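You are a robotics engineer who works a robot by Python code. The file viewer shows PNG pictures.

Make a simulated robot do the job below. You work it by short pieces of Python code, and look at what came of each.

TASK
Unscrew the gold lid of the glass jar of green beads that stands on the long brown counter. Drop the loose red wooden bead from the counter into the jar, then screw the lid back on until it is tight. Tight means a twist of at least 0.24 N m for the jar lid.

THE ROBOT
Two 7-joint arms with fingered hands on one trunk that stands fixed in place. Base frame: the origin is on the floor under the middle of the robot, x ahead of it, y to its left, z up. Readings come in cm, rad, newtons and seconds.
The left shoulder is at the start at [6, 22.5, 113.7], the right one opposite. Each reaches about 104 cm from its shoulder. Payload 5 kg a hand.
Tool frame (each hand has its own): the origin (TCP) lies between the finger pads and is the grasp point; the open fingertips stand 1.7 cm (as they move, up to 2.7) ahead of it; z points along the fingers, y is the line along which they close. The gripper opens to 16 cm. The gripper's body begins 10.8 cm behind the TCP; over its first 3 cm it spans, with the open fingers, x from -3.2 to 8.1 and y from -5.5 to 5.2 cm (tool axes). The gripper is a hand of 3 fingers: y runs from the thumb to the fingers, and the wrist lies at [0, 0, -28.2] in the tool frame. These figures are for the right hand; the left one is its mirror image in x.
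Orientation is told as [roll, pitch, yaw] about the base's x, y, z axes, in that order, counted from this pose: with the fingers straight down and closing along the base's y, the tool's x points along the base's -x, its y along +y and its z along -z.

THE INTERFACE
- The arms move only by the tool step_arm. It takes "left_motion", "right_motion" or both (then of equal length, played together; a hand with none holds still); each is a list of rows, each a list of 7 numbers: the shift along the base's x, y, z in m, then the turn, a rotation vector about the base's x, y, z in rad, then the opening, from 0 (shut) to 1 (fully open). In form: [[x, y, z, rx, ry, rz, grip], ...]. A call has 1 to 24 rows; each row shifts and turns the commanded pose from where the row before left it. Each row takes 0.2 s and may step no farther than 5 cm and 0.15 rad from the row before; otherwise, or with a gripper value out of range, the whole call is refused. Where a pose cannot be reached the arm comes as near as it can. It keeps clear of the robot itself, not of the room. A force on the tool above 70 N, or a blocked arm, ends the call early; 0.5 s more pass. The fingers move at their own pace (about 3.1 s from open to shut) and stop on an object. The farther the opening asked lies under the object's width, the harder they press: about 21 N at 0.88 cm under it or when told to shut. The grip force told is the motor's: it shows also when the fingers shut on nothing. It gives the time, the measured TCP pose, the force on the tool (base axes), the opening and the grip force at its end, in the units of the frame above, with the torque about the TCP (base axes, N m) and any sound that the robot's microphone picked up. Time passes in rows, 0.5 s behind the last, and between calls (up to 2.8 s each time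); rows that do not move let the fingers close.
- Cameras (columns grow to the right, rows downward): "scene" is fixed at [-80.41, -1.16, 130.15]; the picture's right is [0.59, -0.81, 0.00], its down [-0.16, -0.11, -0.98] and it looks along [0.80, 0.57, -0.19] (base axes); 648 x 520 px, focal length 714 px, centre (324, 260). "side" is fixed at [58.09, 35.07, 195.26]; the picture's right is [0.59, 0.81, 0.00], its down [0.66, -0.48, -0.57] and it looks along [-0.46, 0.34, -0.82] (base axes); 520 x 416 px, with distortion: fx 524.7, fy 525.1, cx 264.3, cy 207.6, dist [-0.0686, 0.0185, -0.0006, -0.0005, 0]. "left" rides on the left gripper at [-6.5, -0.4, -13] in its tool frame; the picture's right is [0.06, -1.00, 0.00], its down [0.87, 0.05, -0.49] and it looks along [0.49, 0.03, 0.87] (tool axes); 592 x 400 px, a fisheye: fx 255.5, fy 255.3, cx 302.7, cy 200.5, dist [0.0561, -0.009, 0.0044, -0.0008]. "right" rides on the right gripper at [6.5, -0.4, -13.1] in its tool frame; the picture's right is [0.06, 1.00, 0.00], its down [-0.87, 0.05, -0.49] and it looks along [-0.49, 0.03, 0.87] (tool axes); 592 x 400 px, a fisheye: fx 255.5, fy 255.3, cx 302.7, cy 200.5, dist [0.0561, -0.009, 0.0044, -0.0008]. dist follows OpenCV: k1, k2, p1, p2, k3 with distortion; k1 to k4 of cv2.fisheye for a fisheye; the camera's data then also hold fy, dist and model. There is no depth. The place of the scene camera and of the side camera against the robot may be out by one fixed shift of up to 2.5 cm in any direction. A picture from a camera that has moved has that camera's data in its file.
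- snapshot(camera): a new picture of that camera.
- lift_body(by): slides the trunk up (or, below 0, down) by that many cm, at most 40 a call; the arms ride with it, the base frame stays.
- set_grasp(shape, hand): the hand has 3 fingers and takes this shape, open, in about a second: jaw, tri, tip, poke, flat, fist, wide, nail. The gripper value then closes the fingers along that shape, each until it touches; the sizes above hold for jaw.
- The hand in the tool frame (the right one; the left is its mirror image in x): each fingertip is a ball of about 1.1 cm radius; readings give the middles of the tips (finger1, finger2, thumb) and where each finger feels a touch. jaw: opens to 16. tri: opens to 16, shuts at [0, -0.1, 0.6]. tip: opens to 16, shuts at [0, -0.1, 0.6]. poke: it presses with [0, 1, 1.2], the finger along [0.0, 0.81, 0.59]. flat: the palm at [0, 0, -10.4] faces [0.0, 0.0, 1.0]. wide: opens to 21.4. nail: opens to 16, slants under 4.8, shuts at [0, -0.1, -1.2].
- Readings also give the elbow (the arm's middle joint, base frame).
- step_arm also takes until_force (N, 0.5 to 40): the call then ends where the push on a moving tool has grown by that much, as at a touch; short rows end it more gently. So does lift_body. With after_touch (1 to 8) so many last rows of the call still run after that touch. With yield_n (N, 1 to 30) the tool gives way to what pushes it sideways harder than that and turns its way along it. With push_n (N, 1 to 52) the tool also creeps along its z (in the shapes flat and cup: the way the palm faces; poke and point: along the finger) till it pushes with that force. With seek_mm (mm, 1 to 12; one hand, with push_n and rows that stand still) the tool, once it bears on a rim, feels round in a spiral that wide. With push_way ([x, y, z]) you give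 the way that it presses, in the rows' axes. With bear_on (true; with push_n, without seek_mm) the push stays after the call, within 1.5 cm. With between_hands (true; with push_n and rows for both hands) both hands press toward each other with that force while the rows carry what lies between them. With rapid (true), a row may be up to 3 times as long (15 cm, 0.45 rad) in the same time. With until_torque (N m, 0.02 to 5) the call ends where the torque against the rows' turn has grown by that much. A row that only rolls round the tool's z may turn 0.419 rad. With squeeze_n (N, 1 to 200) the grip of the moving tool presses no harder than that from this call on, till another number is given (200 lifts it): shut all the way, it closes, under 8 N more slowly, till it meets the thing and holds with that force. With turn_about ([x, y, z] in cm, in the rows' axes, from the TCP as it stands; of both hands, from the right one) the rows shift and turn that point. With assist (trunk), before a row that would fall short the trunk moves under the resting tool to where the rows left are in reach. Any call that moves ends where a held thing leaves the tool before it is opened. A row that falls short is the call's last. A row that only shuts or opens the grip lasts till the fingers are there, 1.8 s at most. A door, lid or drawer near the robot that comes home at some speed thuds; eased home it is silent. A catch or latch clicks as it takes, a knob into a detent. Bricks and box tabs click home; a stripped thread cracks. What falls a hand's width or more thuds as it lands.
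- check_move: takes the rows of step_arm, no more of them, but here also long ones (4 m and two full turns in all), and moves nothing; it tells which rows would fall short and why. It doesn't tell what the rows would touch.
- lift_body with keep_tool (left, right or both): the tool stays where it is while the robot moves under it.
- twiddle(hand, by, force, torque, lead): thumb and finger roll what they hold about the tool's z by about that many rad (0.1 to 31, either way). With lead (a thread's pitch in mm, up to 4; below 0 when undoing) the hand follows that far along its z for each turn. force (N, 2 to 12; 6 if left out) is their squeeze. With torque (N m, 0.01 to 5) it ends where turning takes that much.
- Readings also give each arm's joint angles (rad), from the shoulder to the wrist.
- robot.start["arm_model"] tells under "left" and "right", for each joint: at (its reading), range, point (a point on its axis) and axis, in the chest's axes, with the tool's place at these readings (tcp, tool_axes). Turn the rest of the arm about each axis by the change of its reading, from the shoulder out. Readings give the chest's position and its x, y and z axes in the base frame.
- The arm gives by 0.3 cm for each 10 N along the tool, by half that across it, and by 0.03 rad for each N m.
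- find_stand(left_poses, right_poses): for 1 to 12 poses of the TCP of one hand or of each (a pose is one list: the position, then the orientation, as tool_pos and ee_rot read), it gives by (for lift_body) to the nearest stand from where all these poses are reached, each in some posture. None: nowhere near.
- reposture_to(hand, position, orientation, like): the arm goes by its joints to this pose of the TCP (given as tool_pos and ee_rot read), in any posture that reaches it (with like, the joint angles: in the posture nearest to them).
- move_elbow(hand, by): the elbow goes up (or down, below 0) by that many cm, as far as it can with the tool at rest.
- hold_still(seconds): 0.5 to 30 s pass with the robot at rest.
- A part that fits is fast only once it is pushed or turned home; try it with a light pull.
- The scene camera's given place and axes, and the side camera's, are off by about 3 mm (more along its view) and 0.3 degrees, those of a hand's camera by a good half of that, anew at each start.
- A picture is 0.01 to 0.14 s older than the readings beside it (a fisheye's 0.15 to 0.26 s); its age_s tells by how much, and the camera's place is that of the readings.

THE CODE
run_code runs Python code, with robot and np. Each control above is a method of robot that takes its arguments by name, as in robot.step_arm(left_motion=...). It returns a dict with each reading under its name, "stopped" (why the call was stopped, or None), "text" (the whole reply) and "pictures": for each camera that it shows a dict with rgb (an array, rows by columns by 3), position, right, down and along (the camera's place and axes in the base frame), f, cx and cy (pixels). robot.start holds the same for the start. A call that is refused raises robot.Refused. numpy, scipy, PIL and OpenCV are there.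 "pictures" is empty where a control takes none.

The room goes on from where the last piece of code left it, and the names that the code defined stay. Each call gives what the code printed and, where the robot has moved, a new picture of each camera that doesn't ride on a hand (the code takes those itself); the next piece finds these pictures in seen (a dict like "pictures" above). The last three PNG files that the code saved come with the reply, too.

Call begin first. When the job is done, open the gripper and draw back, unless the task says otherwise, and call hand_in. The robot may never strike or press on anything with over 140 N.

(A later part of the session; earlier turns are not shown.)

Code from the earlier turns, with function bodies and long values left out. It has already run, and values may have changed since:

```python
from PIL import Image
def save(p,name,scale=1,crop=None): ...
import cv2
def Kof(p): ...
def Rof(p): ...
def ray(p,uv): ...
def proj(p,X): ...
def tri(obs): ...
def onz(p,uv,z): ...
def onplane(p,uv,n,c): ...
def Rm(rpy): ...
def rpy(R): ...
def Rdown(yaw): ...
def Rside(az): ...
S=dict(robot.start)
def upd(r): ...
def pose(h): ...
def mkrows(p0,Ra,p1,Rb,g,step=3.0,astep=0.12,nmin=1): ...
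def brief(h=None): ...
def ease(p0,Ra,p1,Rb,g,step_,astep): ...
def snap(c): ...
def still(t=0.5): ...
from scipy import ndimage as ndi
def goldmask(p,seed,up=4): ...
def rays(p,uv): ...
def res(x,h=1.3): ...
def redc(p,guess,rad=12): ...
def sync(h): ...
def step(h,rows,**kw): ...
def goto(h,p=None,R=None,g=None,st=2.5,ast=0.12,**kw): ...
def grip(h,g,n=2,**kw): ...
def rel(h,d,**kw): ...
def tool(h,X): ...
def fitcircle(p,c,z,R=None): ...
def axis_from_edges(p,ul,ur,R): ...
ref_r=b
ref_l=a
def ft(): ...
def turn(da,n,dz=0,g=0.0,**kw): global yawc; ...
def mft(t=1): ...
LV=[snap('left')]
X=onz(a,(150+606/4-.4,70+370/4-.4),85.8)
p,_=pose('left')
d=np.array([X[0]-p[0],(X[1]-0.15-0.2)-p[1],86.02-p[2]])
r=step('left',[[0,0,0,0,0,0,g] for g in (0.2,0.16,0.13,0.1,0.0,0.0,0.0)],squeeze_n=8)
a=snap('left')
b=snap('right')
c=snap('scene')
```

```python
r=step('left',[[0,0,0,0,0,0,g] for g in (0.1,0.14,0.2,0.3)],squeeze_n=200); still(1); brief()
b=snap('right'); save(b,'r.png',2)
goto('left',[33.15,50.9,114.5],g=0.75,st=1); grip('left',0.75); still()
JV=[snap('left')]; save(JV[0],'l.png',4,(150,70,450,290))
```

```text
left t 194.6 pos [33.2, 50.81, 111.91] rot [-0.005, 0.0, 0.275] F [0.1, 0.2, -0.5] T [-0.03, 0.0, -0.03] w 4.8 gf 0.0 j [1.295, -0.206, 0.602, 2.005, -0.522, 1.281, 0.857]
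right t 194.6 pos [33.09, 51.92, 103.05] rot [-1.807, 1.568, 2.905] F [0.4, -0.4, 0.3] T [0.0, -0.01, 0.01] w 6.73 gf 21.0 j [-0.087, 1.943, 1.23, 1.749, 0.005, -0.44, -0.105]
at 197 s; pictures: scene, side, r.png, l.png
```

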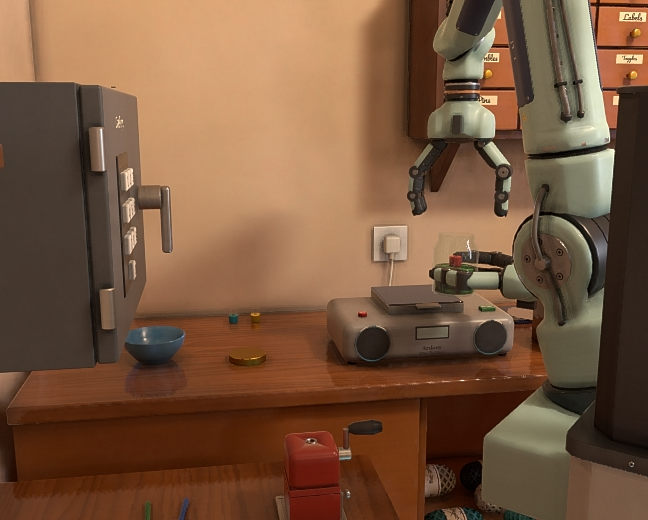

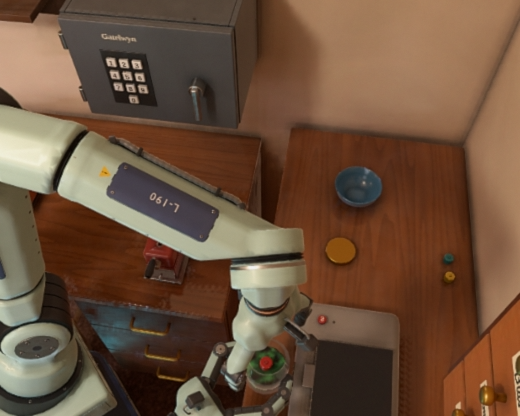

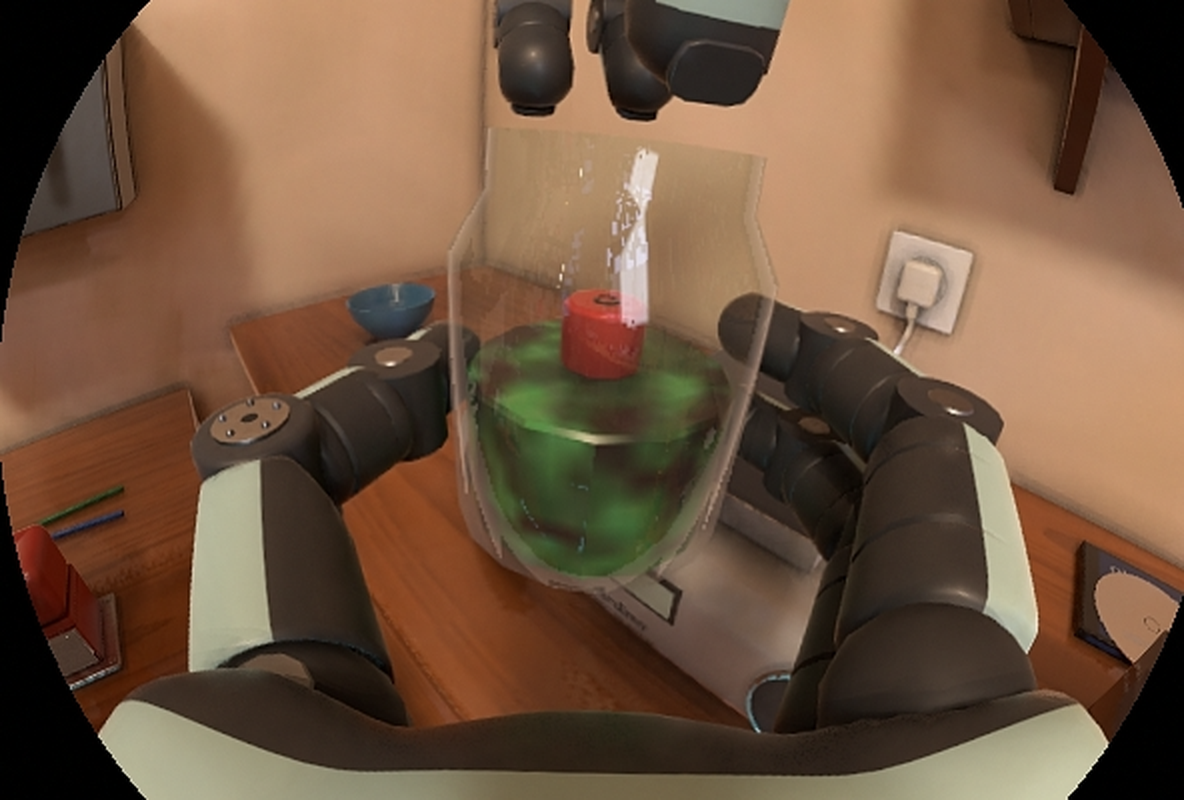

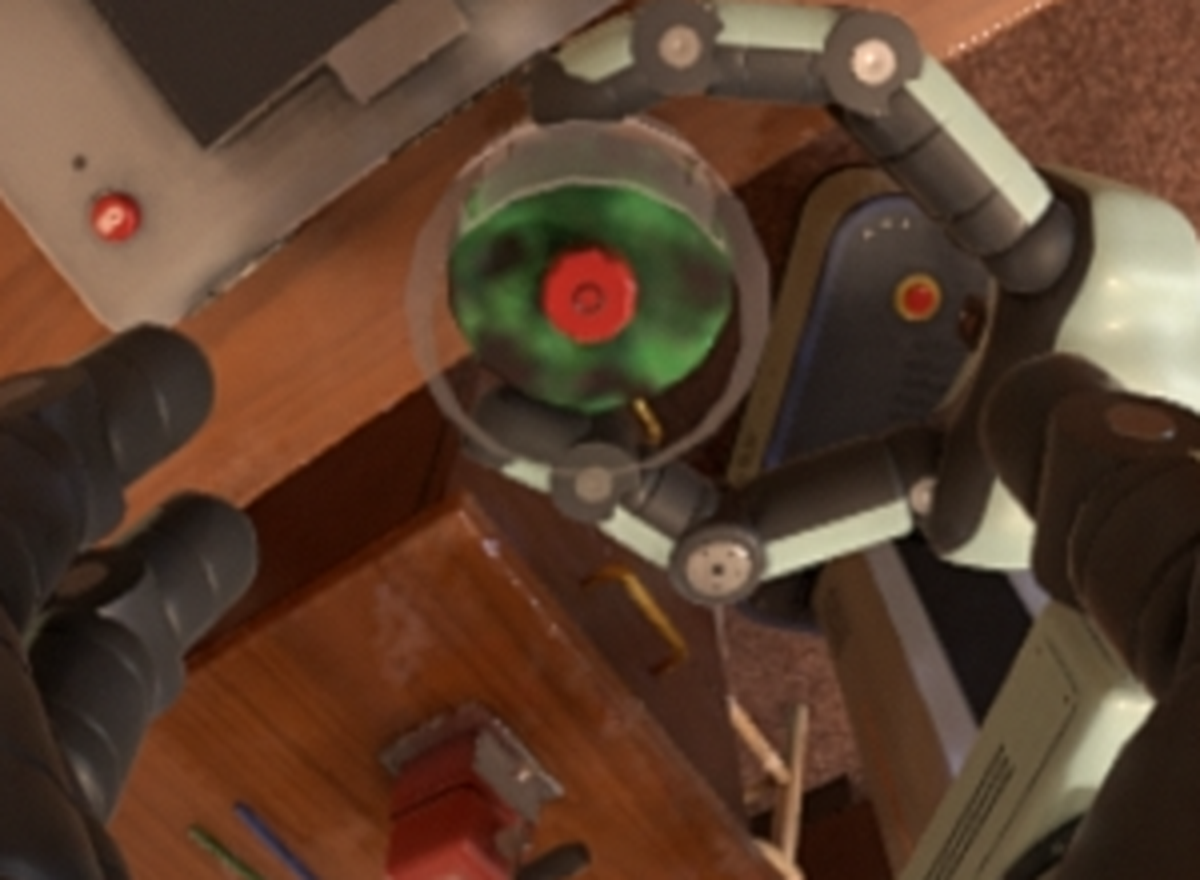

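```python
def edgepts(p,A,B,n=40,w=3.0,sign=0):
    # subpixel edge search along the great-circle between pixels A and B
    da=ray(p,A)[1]; db=ray(p,B)[1]
    pts=proj(p,[p['position']+da*(1-t)+db*t for t in np.linspace(0,1,n)])
    im=cv2.GaussianBlur(p['rgb'].astype(np.float32),(0,0),0.6); out=[]
    tg=np.gradient(pts,axis=0); tg/=np.linalg.norm(tg,axis=1)[:,None]; nn=np.c_[tg[:,1],-tg[:,0]]
    s=np.linspace(-w,w,int(w*20)+1)
    for q,m,t in zip(pts,nn,tg):
        prof=0
        for k in(-1,0,1):
            xy=q+s[:,None]*m+k*t
            prof=prof+np.array([ndi.map_coordinates(im[...,c],[xy[:,1],xy[:,0]],order=3,mode='nearest') for c in range(3)])
        g=np.linalg.norm(np.gradient(prof,axis=1),axis=0); out.append(q+s[np.argmax(g)]*m)
    return np.array(out)
def planefit(p,pts):
    d=rays(p,pts); w=np.ones(len(d))
    for _ in range(20):
        n=np.linalg.svd(d*w[:,None])[2][-1]; e=np.abs(d@n)*255; w=1/np.sqrt(1+(e/0.3)**2)**1.5
    return n,np.median(e)
def show(p,ptsl,name,crop=(200,30,410,310),sc=4):
    im=cv2.resize(p['rgb'][crop[1]:crop[3],crop[0]:crop[2]],None,fx=sc,fy=sc,interpolation=cv2.INTER_CUBIC).copy()
    for pts in ptsl:
        for q in pts: cv2.circle(im,(int((q[0]-crop[0]+.5)*sc),int((q[1]-crop[1]+.5)*sc)),1,(0,255,255),-1)
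    if name: Image.fromarray(im).save(name)
    return im
b=snap('right')
ims=[]
for p,L,Rr in [(ref_r,((226,132),(232,245)),((383,140),(360,248))),(b,((224,132),(229.5,245)),((388,147),(361.5,252)))]:
    el=edgepts(p,*L,w=2); er=edgepts(p,*Rr,w=2); n1,e1=planefit(p,el); n2,e2=planefit(p,er)
    ax=np.cross(n1,n2); ax/=np.linalg.norm(ax)*np.sign(ax[2]); print(ax,e1,e2,np.degrees(np.arccos(abs(n1@n2))))
    ims.append(show(p,[el,er],None))
Image.fromarray(np.hstack(ims)).save('r.png')
```

```text
[0.005 0.008 1.   ] 0.16940853960025978 0.09995077022442597 35.85134021193246
[ 0.023 -0.034  0.999] 0.24534402917044368 0.10566353277690353 37.99783902041673
at 197 s; pictures: r.png
```

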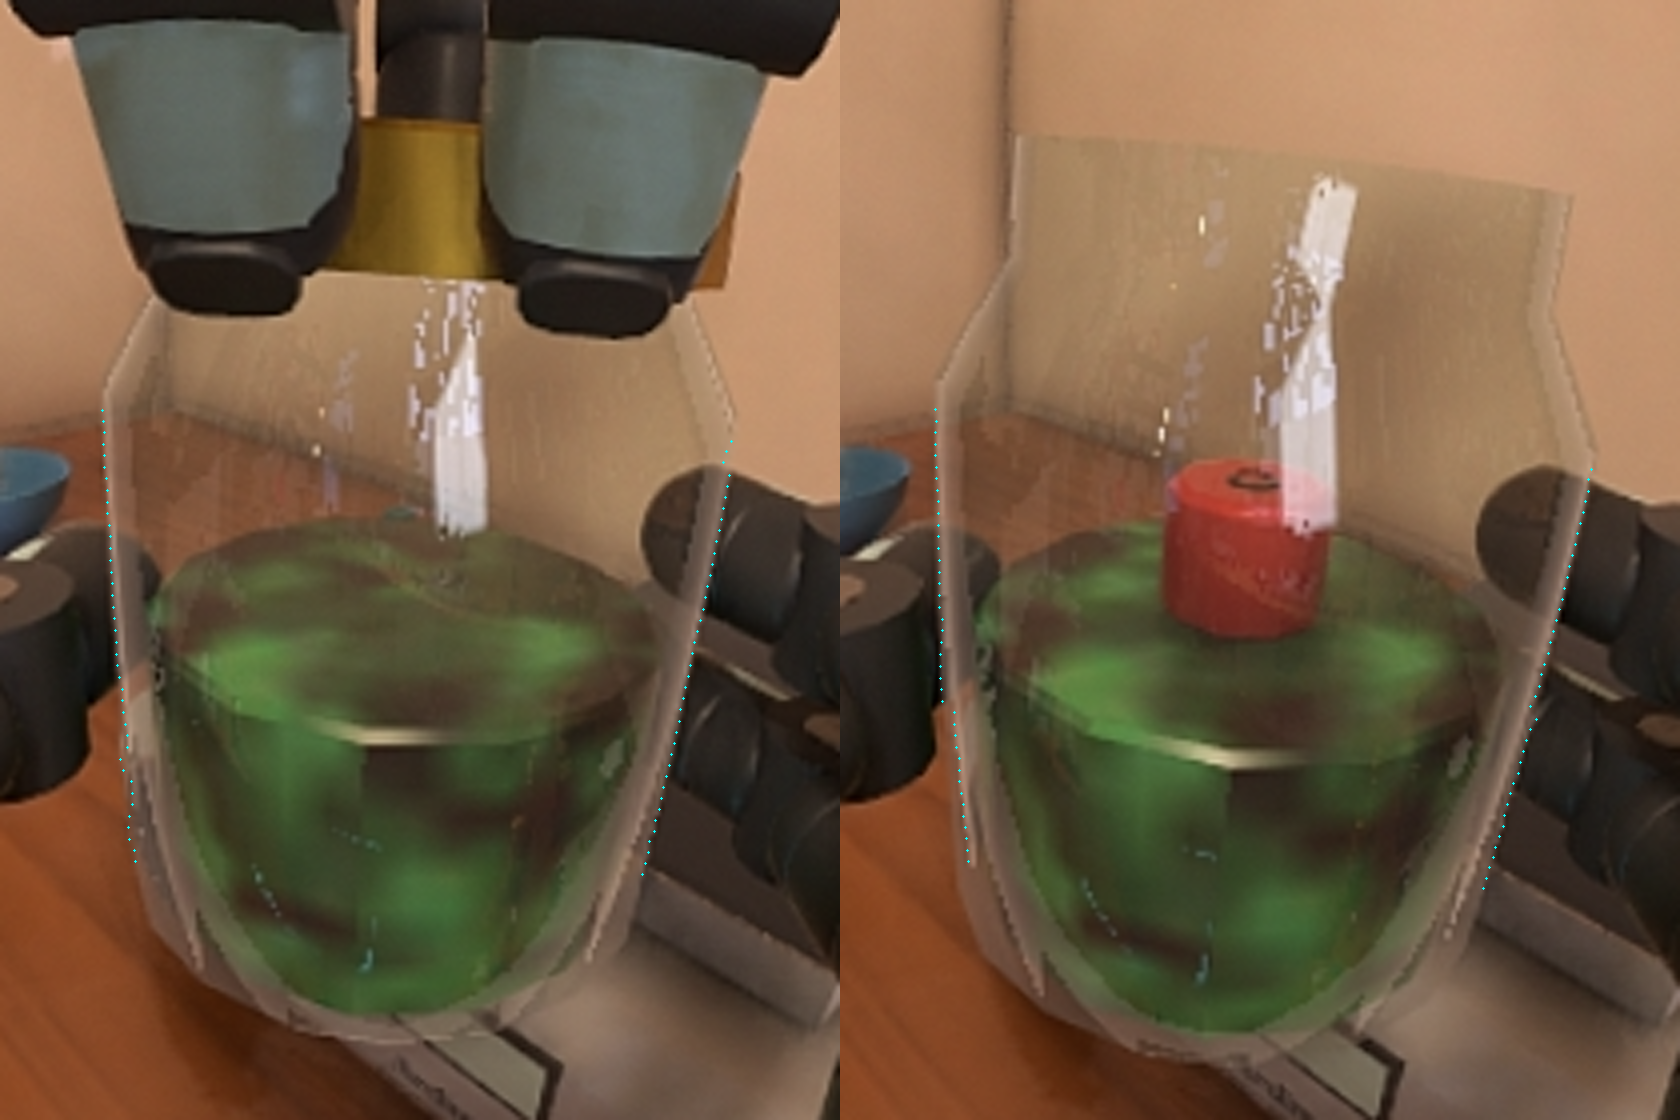

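```python
rp=edgepts(b,(247,64.5),(380,77.5),w=2.5); n,e=planefit(b,rp); print('rim plane',n*np.sign(n[2]),e)
el=edgepts(b,(224,132),(226,203),w=1.5); er=edgepts(b,(388,147),(361.5,252),w=2); n1,e1=planefit(b,el); n2,e2=planefit(b,er)
ax=np.cross(n1,n2); ax/=np.linalg.norm(ax)*np.sign(ax[2]); print(ax,e1,e2)
im=b['rgb'][50:115,230:395].astype(float); im=np.clip((im-im.mean((0,1)))*4+128,0,255).astype(np.uint8)
Image.fromarray(im).resize((165*8,65*8),Image.BICUBIC).save('r.png')
for yaw in (1.6,-1.2,-2.7):
    goto('left',[33.15,50.9,114.5],Rdown(yaw),ast=0.14); still(); JV.append(snap('left')); brief('left')
W=Image.new('RGB',(1280,1280))
for i,v in enumerate(JV): W.paste(Image.fromarray(v['rgb']).crop((235,85,363,213)).resize((640,640),Image.BICUBIC),((i%2)*640,(i//2)*640))
W.save('l.png')
```

```text
rim plane [ 0.039 -0.002  0.999] 0.08951936094388172
[0.043 0.02  0.999] 0.12305158194217261 0.10566353277690353
left t 200.3 pos [33.42, 50.97, 114.49] rot [-0.004, -0.003, 1.575] F [-0.2, 0.6, 0.1] T [-0.02, -0.01, -0.01] w 11.79 gf 0.1 j [1.552, -0.29, 0.782, 1.958, -0.433, 1.346, 2.019]
left t 205.4 pos [33.27, 50.88, 114.47] rot [-0.001, -0.006, -1.22] F [-0.4, -0.5, 0.1] T [0.0, 0.0, 0.02] w 11.79 gf 0.1 j [1.031, -0.197, 0.393, 1.955, -0.607, 1.384, -0.616]
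left t 209.0 pos [33.21, 50.98, 114.5] rot [-0.004, -0.005, -2.723] F [-0.3, 0.2, -0.6] T [0.02, -0.01, 0.03] w 11.79 gf 0.1 j [0.852, -0.185, 0.255, 1.955, -0.663, 1.396, -2.068]
at 209 s; pictures: scene, side, r.png, l.png
```

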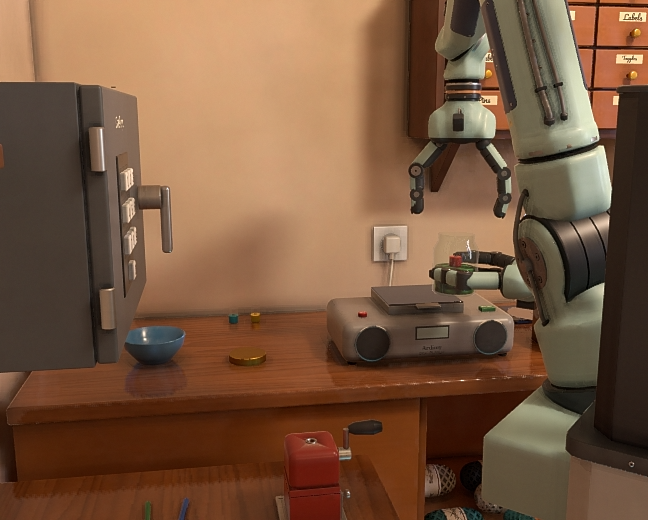

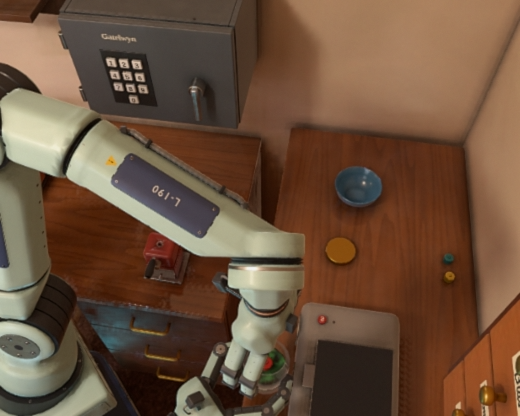

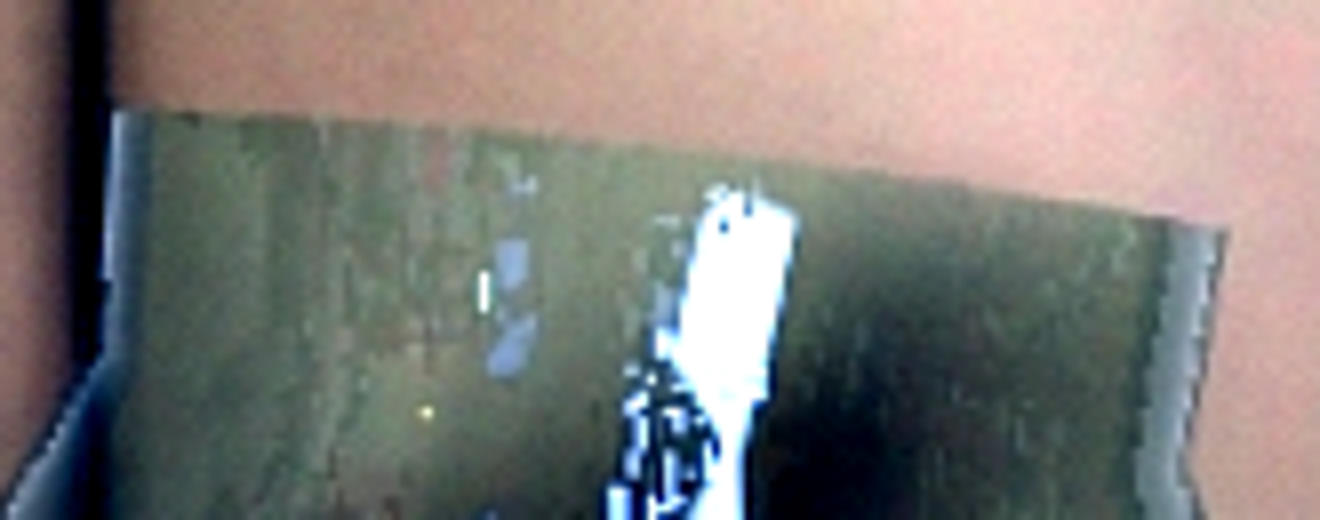

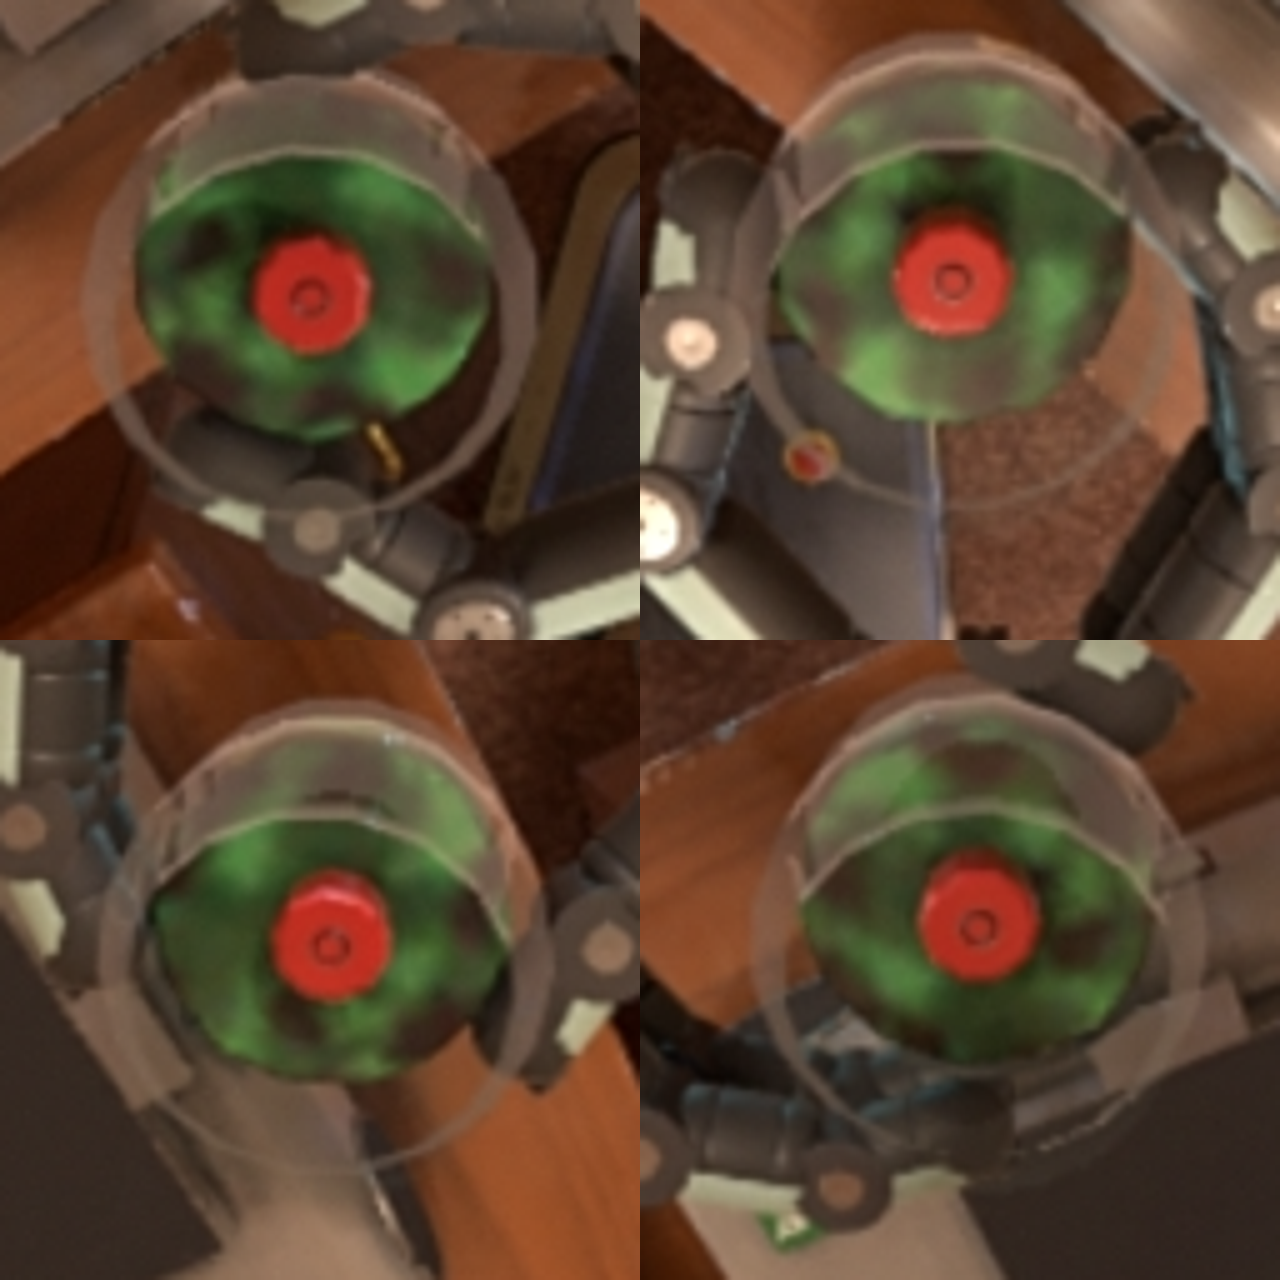

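```python
step('right',[[0,0,0,0,-0.013,0,0.0]]*3); r=still(1); brief('right'); print(r.get('right_mean force'))
b=snap('right'); rp=edgepts(b,(247,64.5),(380,77.5),w=2.5); n,e=planefit(b,rp); print('rim plane',n*np.sign(n[2]),e, b['position'])
JV=[]
for yaw in (-2.7,-1.2,0.3,1.8):
    goto('left',[33.0,51.0,113.5],Rdown(yaw),ast=0.14); still(); JV.append(snap('left'))
def grid(Vs,name,ov=None,crop=(235,90,363,218),sc=5):
    W=Image.new('RGB',(1280,1280))
    for i,v in enumerate(Vs):
        W.paste(Image.fromarray(show(v,ov[i] if ov else [],None,crop,sc)),((i%2)*640,(i//2)*640))
    W.save(name)
def circ(c,R,n=48,ax=(0,0,1)):
    a=np.linspace(0,2*np.pi,n,endpoint=False); ax=np.array(ax,float); ax/=np.linalg.norm(ax)
    u=np.cross([0,1,0],ax); u/=np.linalg.norm(u); w=np.cross(ax,u)
    return np.array(c)+R*(np.outer(np.cos(a),u)+np.outer(np.sin(a),w))
grid(JV,'l.png',[[proj(v,circ([33.0,51.1,109.55],3.05))] for v in JV])
```

```text
right t 211.4 pos [32.98, 51.8, 103.16] rot [1.619, 1.539, 0.051] F [0.6, 0.0, -0.1] T [0.04, 0.02, 0.02] w 6.73 gf 21.3 j [-0.089, 1.936, 1.225, 1.749, -0.012, -0.44, -0.117]
[0.21, -0.04, -0.12]
rim plane [ 0.004 -0.004  1.   ] 0.12059345178327613 [ 32.48  38.65 109.45]
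at 223 s; pictures: scene, side, l.png
```

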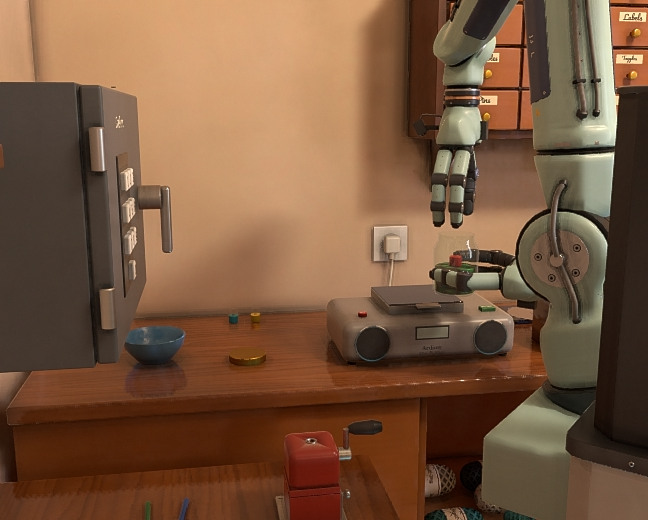

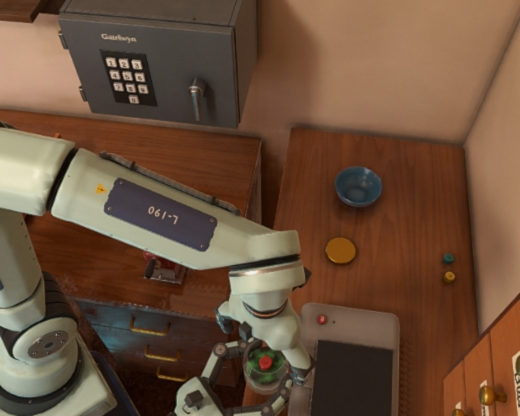

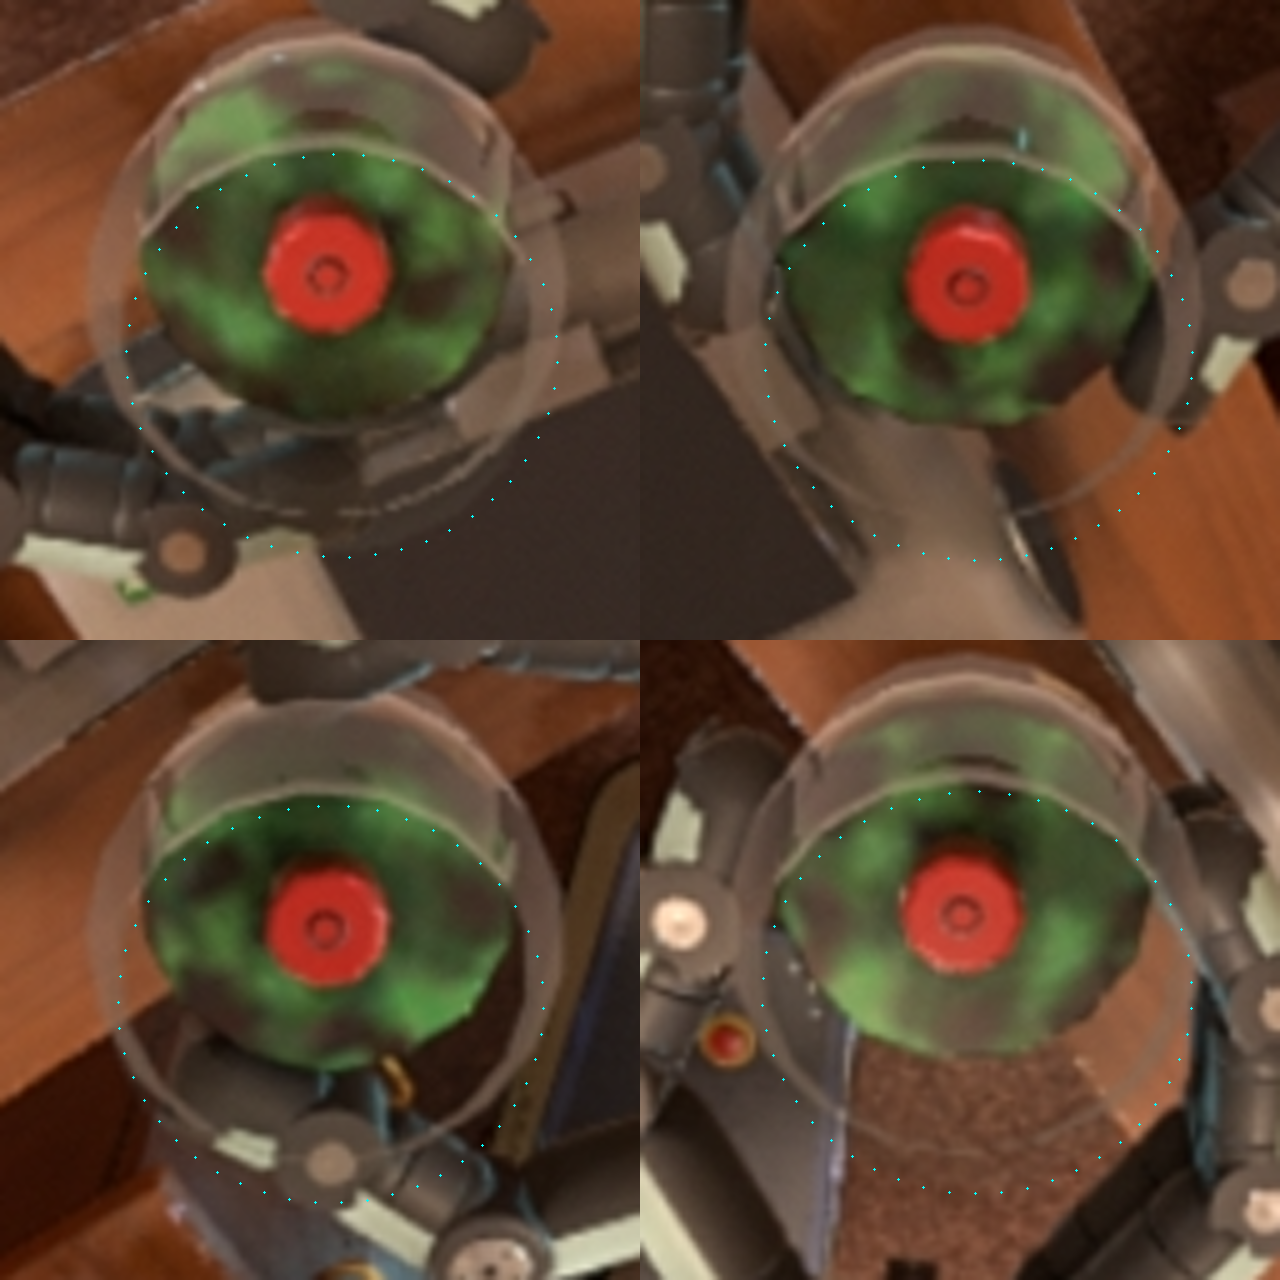

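```python
RIM=np.array([33.0,51.03,109.5])
def lidfit(p,guess,z):
    cc=goldmask(p,proj(p,[guess[0],guess[1],z])[0]); x,e=fitcircle(p,cc[::4],z); return x,e
x,e=lidfit(LV[1],[16.3,85.9],85.45); print(x,e)
rel('left',[0,0,3])
goto('left',[22,72,114],Rdown(0.9),g=0.56,st=2.5)
goto('left',[x[0],x[1]-0.2,100],Rdown(0.02),st=2.5)
goto('left',[x[0],x[1]-0.2,88.3],st=2); still(); brief('left')
a=snap('left'); save(a,'l.png',4,(150,70,450,290))
x,e=lidfit(a,x,85.45); print(x,e,tool('left',[x[0],x[1],85.45]))
# reference: first grasp, in the tool frame
xr,e=lidfit(ref_l,[33.17,51.81],109.95); print('ref',xr,e,(np.array([xr[0],xr[1],109.95])-[33.17,51.81,110.09])@Rm([0.002,-0.002,3.088]))
```

```text
[16.297 86.051  3.41 ] 0.032216223307845966
left t 231.6 pos [16.35, 85.78, 88.31] rot [-0.007, -0.004, 0.0] F [0.6, 0.3, 1.0] T [0.01, -0.01, -0.02] w 9.15 gf 0.0 j [1.656, 0.6, 0.421, 1.326, -0.679, 1.105, 0.103]
[16.36  86.207  3.36 ] 0.02849282378324916 [0.001 0.447 2.857]
ref [32.753 51.55   3.262] 0.20251992606642386 [-0.402  0.282  0.141]
at 232 s; pictures: scene, side, l.png
```

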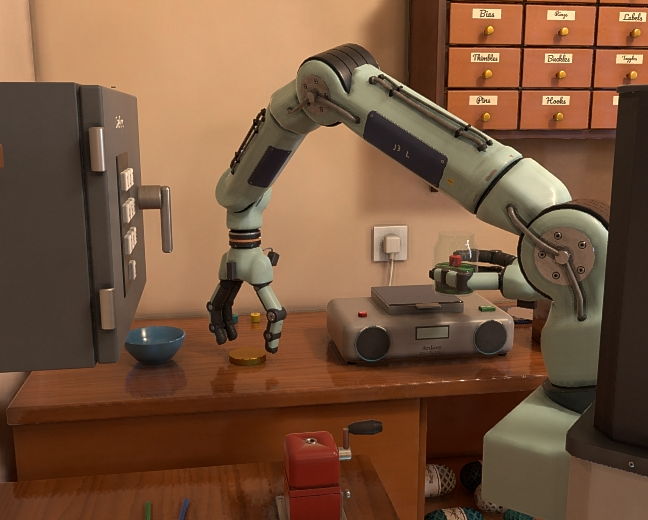

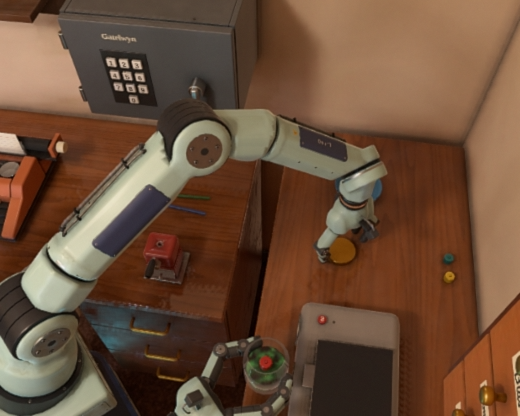

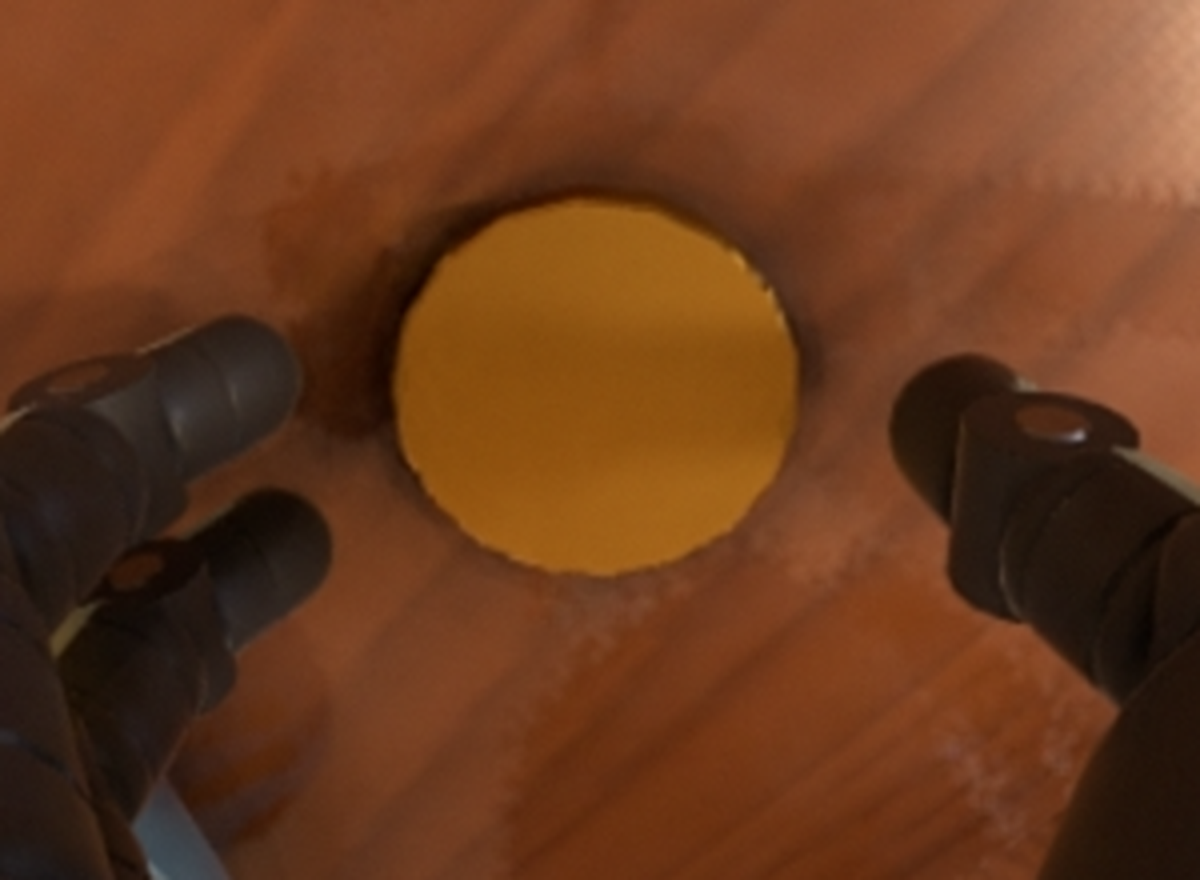

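```python
step('left',[[0,0.0015,0,0.005,0.003,0,0.5]]); rel('left',[0,0,-1.6],st=0.6); brief('left')
r=step('left',[[0,0,-0.001,0,0,0,0.5]]*14,until_force=2.5); still(); brief('left'); print(r.get('left_touch'),S['left_fingertips'])
a=snap('left'); x,e=lidfit(a,x,85.45); print(x,e,tool('left',[x[0],x[1],85.45]))
r=step('left',[[0,0,0,0,0,0,g] for g in (0.46,0.43,0.41,0.39,0.37,0.33,0.0,0.0)]); r=still(); brief('left'); print(r.get('left_touch'),S['left_fingertips'])
rel('left',[0,0,1.5],st=0.4); r=still(1); brief('left'); print(r.get('left_touch'),S['left_fingertips'])
a=snap('left'); save(a,'l.png',4,(150,70,450,290)); c=snap('scene'); save(c,'a.png',8,(190,300,310,400))
```

```text
left t 233.5 pos [16.38, 86.04, 86.45] rot [0.001, 0.003, -0.007] F [0.4, 0.2, -0.7] T [-0.01, -0.01, -0.02] w 8.0 gf 0.0 j [1.665, 0.628, 0.442, 1.328, -0.712, 1.077, 0.133]
STOPPED: stopped in row 10 (left hand): the force on the tool changed by as much as was asked; the commanded pose now lies on the row's line, as far along as the tool got
left t 236.6 pos [16.58, 86.04, 85.87] rot [0.001, 0.003, -0.008] F [-0.3, -0.2, -0.1] T [0.02, -0.04, 0.01] w 7.96 gf 0.0 j [1.66, 0.641, 0.435, 1.325, -0.712, 1.065, 0.138]
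None [[-1.45, 5.01, 0.59], [1.52, 5.0, 0.51], [-0.02, -5.21, 0.53]]
[16.37  86.142  3.367] 0.028236249661801924 [0.209 0.1   0.421]
left t 239.7 pos [16.38, 85.98, 85.81] rot [0.001, 0.003, -0.008] F [0.3, 0.4, 0.1] T [0.01, 0.0, -0.04] w 6.2 gf 21.5 j [1.66, 0.639, 0.435, 1.33, -0.71, 1.059, 0.141]
[[-1.09, 3.48, 0.73], [1.33, 3.47, 0.66], [0.05, -3.34, 0.56]] [[-1.52, 4.08, 0.56], [1.51, 4.29, 0.61], [-0.05, -4.19, 0.44]]
left t 242.2 pos [16.42, 86.09, 87.57] rot [0.001, 0.001, -0.007] F [-0.3, 0.6, 0.0] T [0.03, 0.0, 0.0] w 6.2 gf 20.9 j [1.662, 0.616, 0.436, 1.323, -0.705, 1.093, 0.119]
[[-1.13, 3.42, 0.77], [1.4, 3.48, 0.6], [0.11, -3.32, 0.49]] [[-1.52, 4.08, 0.56], [1.51, 4.29, 0.61], [-0.05, -4.19, 0.44]]
at 242 s; pictures: scene, side, l.png, a.png
```

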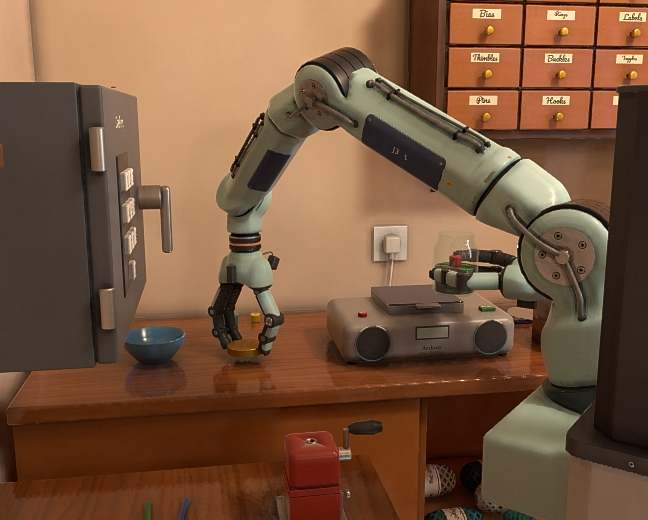

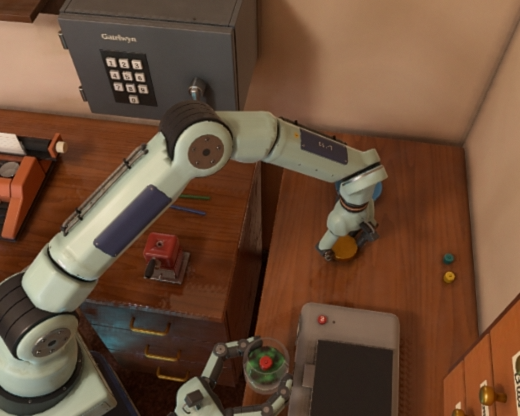

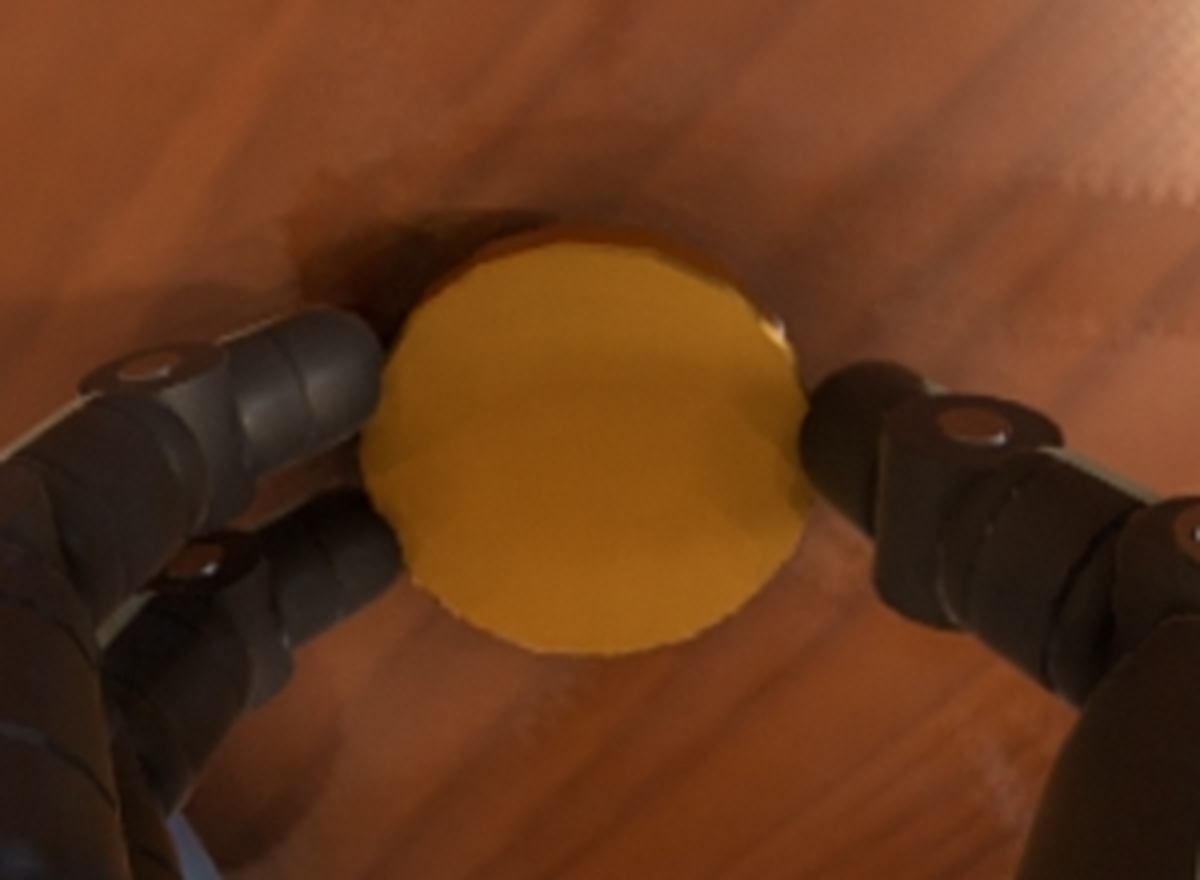

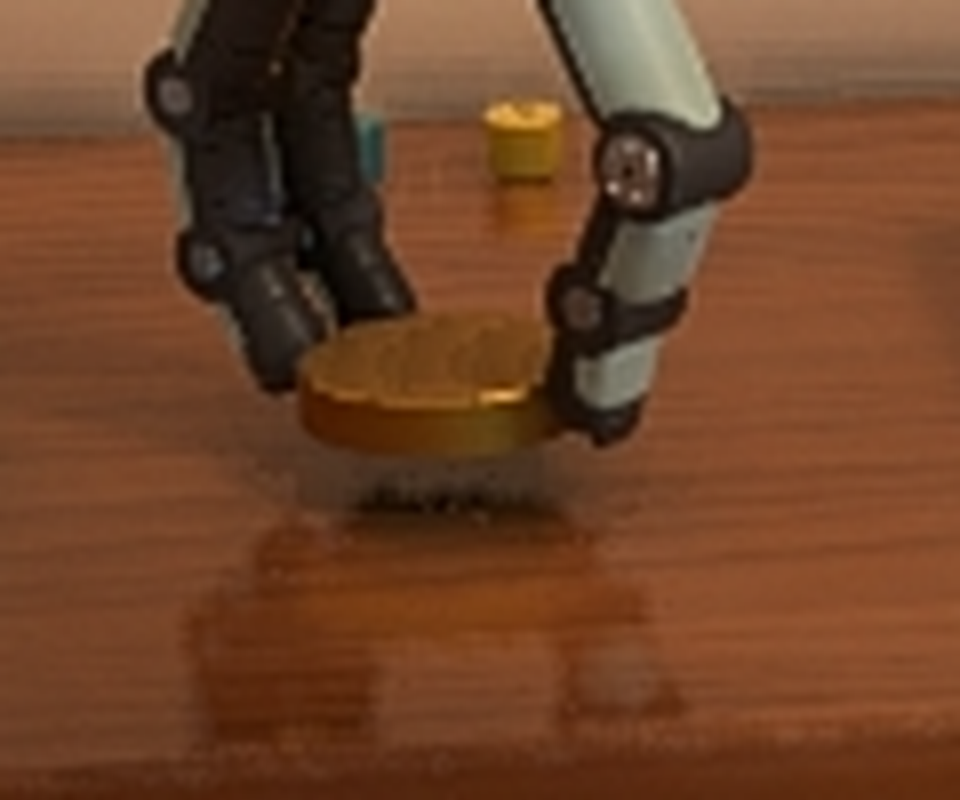

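```python
def lidtool(z_t=0.5):
    a=snap('left'); p,R=pose('left'); g=p+R@np.array([0.1,0.2,z_t]); x,e=lidfit(a,g,g[2]); return a,tool('left',[x[0],x[1],g[2]]),x[2],e
print(lidtool()[1:]); r=still(6); print(lidtool()[1:]); brief('left'); print(r.get('left_touch'),S['left_fingertips'])
```

```text
(array([0.19 , 0.287, 0.5  ]), np.float64(3.340474274206489), np.float64(0.06489989709512753))
(array([0.2  , 0.285, 0.5  ]), np.float64(3.340754788542788), np.float64(0.06541099690303503))
left t 248.2 pos [16.42, 86.09, 87.58] rot [0.001, 0.003, -0.008] F [0.4, 0.0, -0.3] T [0.02, -0.02, -0.03] w 6.2 gf 21.3 j [1.662, 0.616, 0.436, 1.323, -0.705, 1.093, 0.119]
[[-1.08, 3.49, 0.81], [1.41, 3.5, 0.62], [0.12, -3.26, 0.52]] [[-1.52, 4.08, 0.56], [1.51, 4.29, 0.61], [-0.05, -4.19, 0.44]]
at 248 s; pictures: scene, side
```

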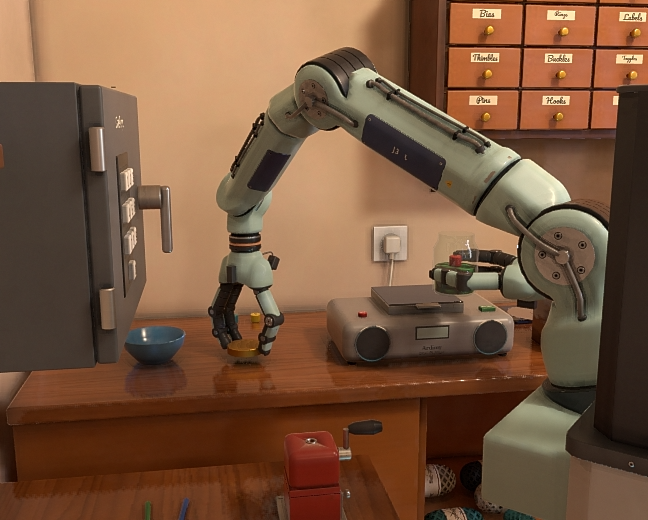

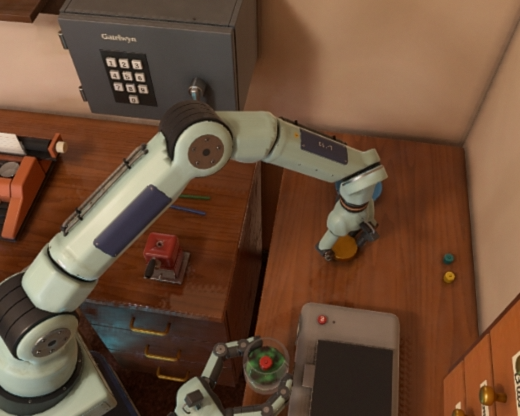

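```python
goto('left',[16.4,86,103],Rdown(0.0),st=2); goto('left',[21,72,115],st=2); goto('left',[33.1,50.9,115],st=2)
goto('left',[33.1,50.9,112.0],st=1,until_force=3); still(); brief()
a,lt,R_,e=lidtool(); print(lt,R_,e)
b=snap('right'); save(b,'r.png',5,(200,0,420,150)); c=snap('scene'); save(c,'a.png',8,(400,190,520,310))
```

```text
left t 258.9 pos [32.92, 50.94, 112.09] rot [-0.004, -0.002, 0.002] F [0.1, -0.1, -0.1] T [0.04, 0.0, -0.03] w 6.16 gf 21.0 j [1.555, -0.264, 0.789, 2.011, -0.421, 1.264, 0.483]
right t 258.9 pos [33.1, 51.93, 103.11] rot [1.622, 1.54, 0.052] F [0.3, 0.5, -0.2] T [0.01, 0.0, 0.01] w 6.7 gf 21.3 j [-0.089, 1.936, 1.225, 1.749, -0.012, -0.438, -0.117]
[0.131 0.245 0.5  ] 3.376170658431559 0.09233137159058981
at 259 s; pictures: scene, side, r.png, a.png
```

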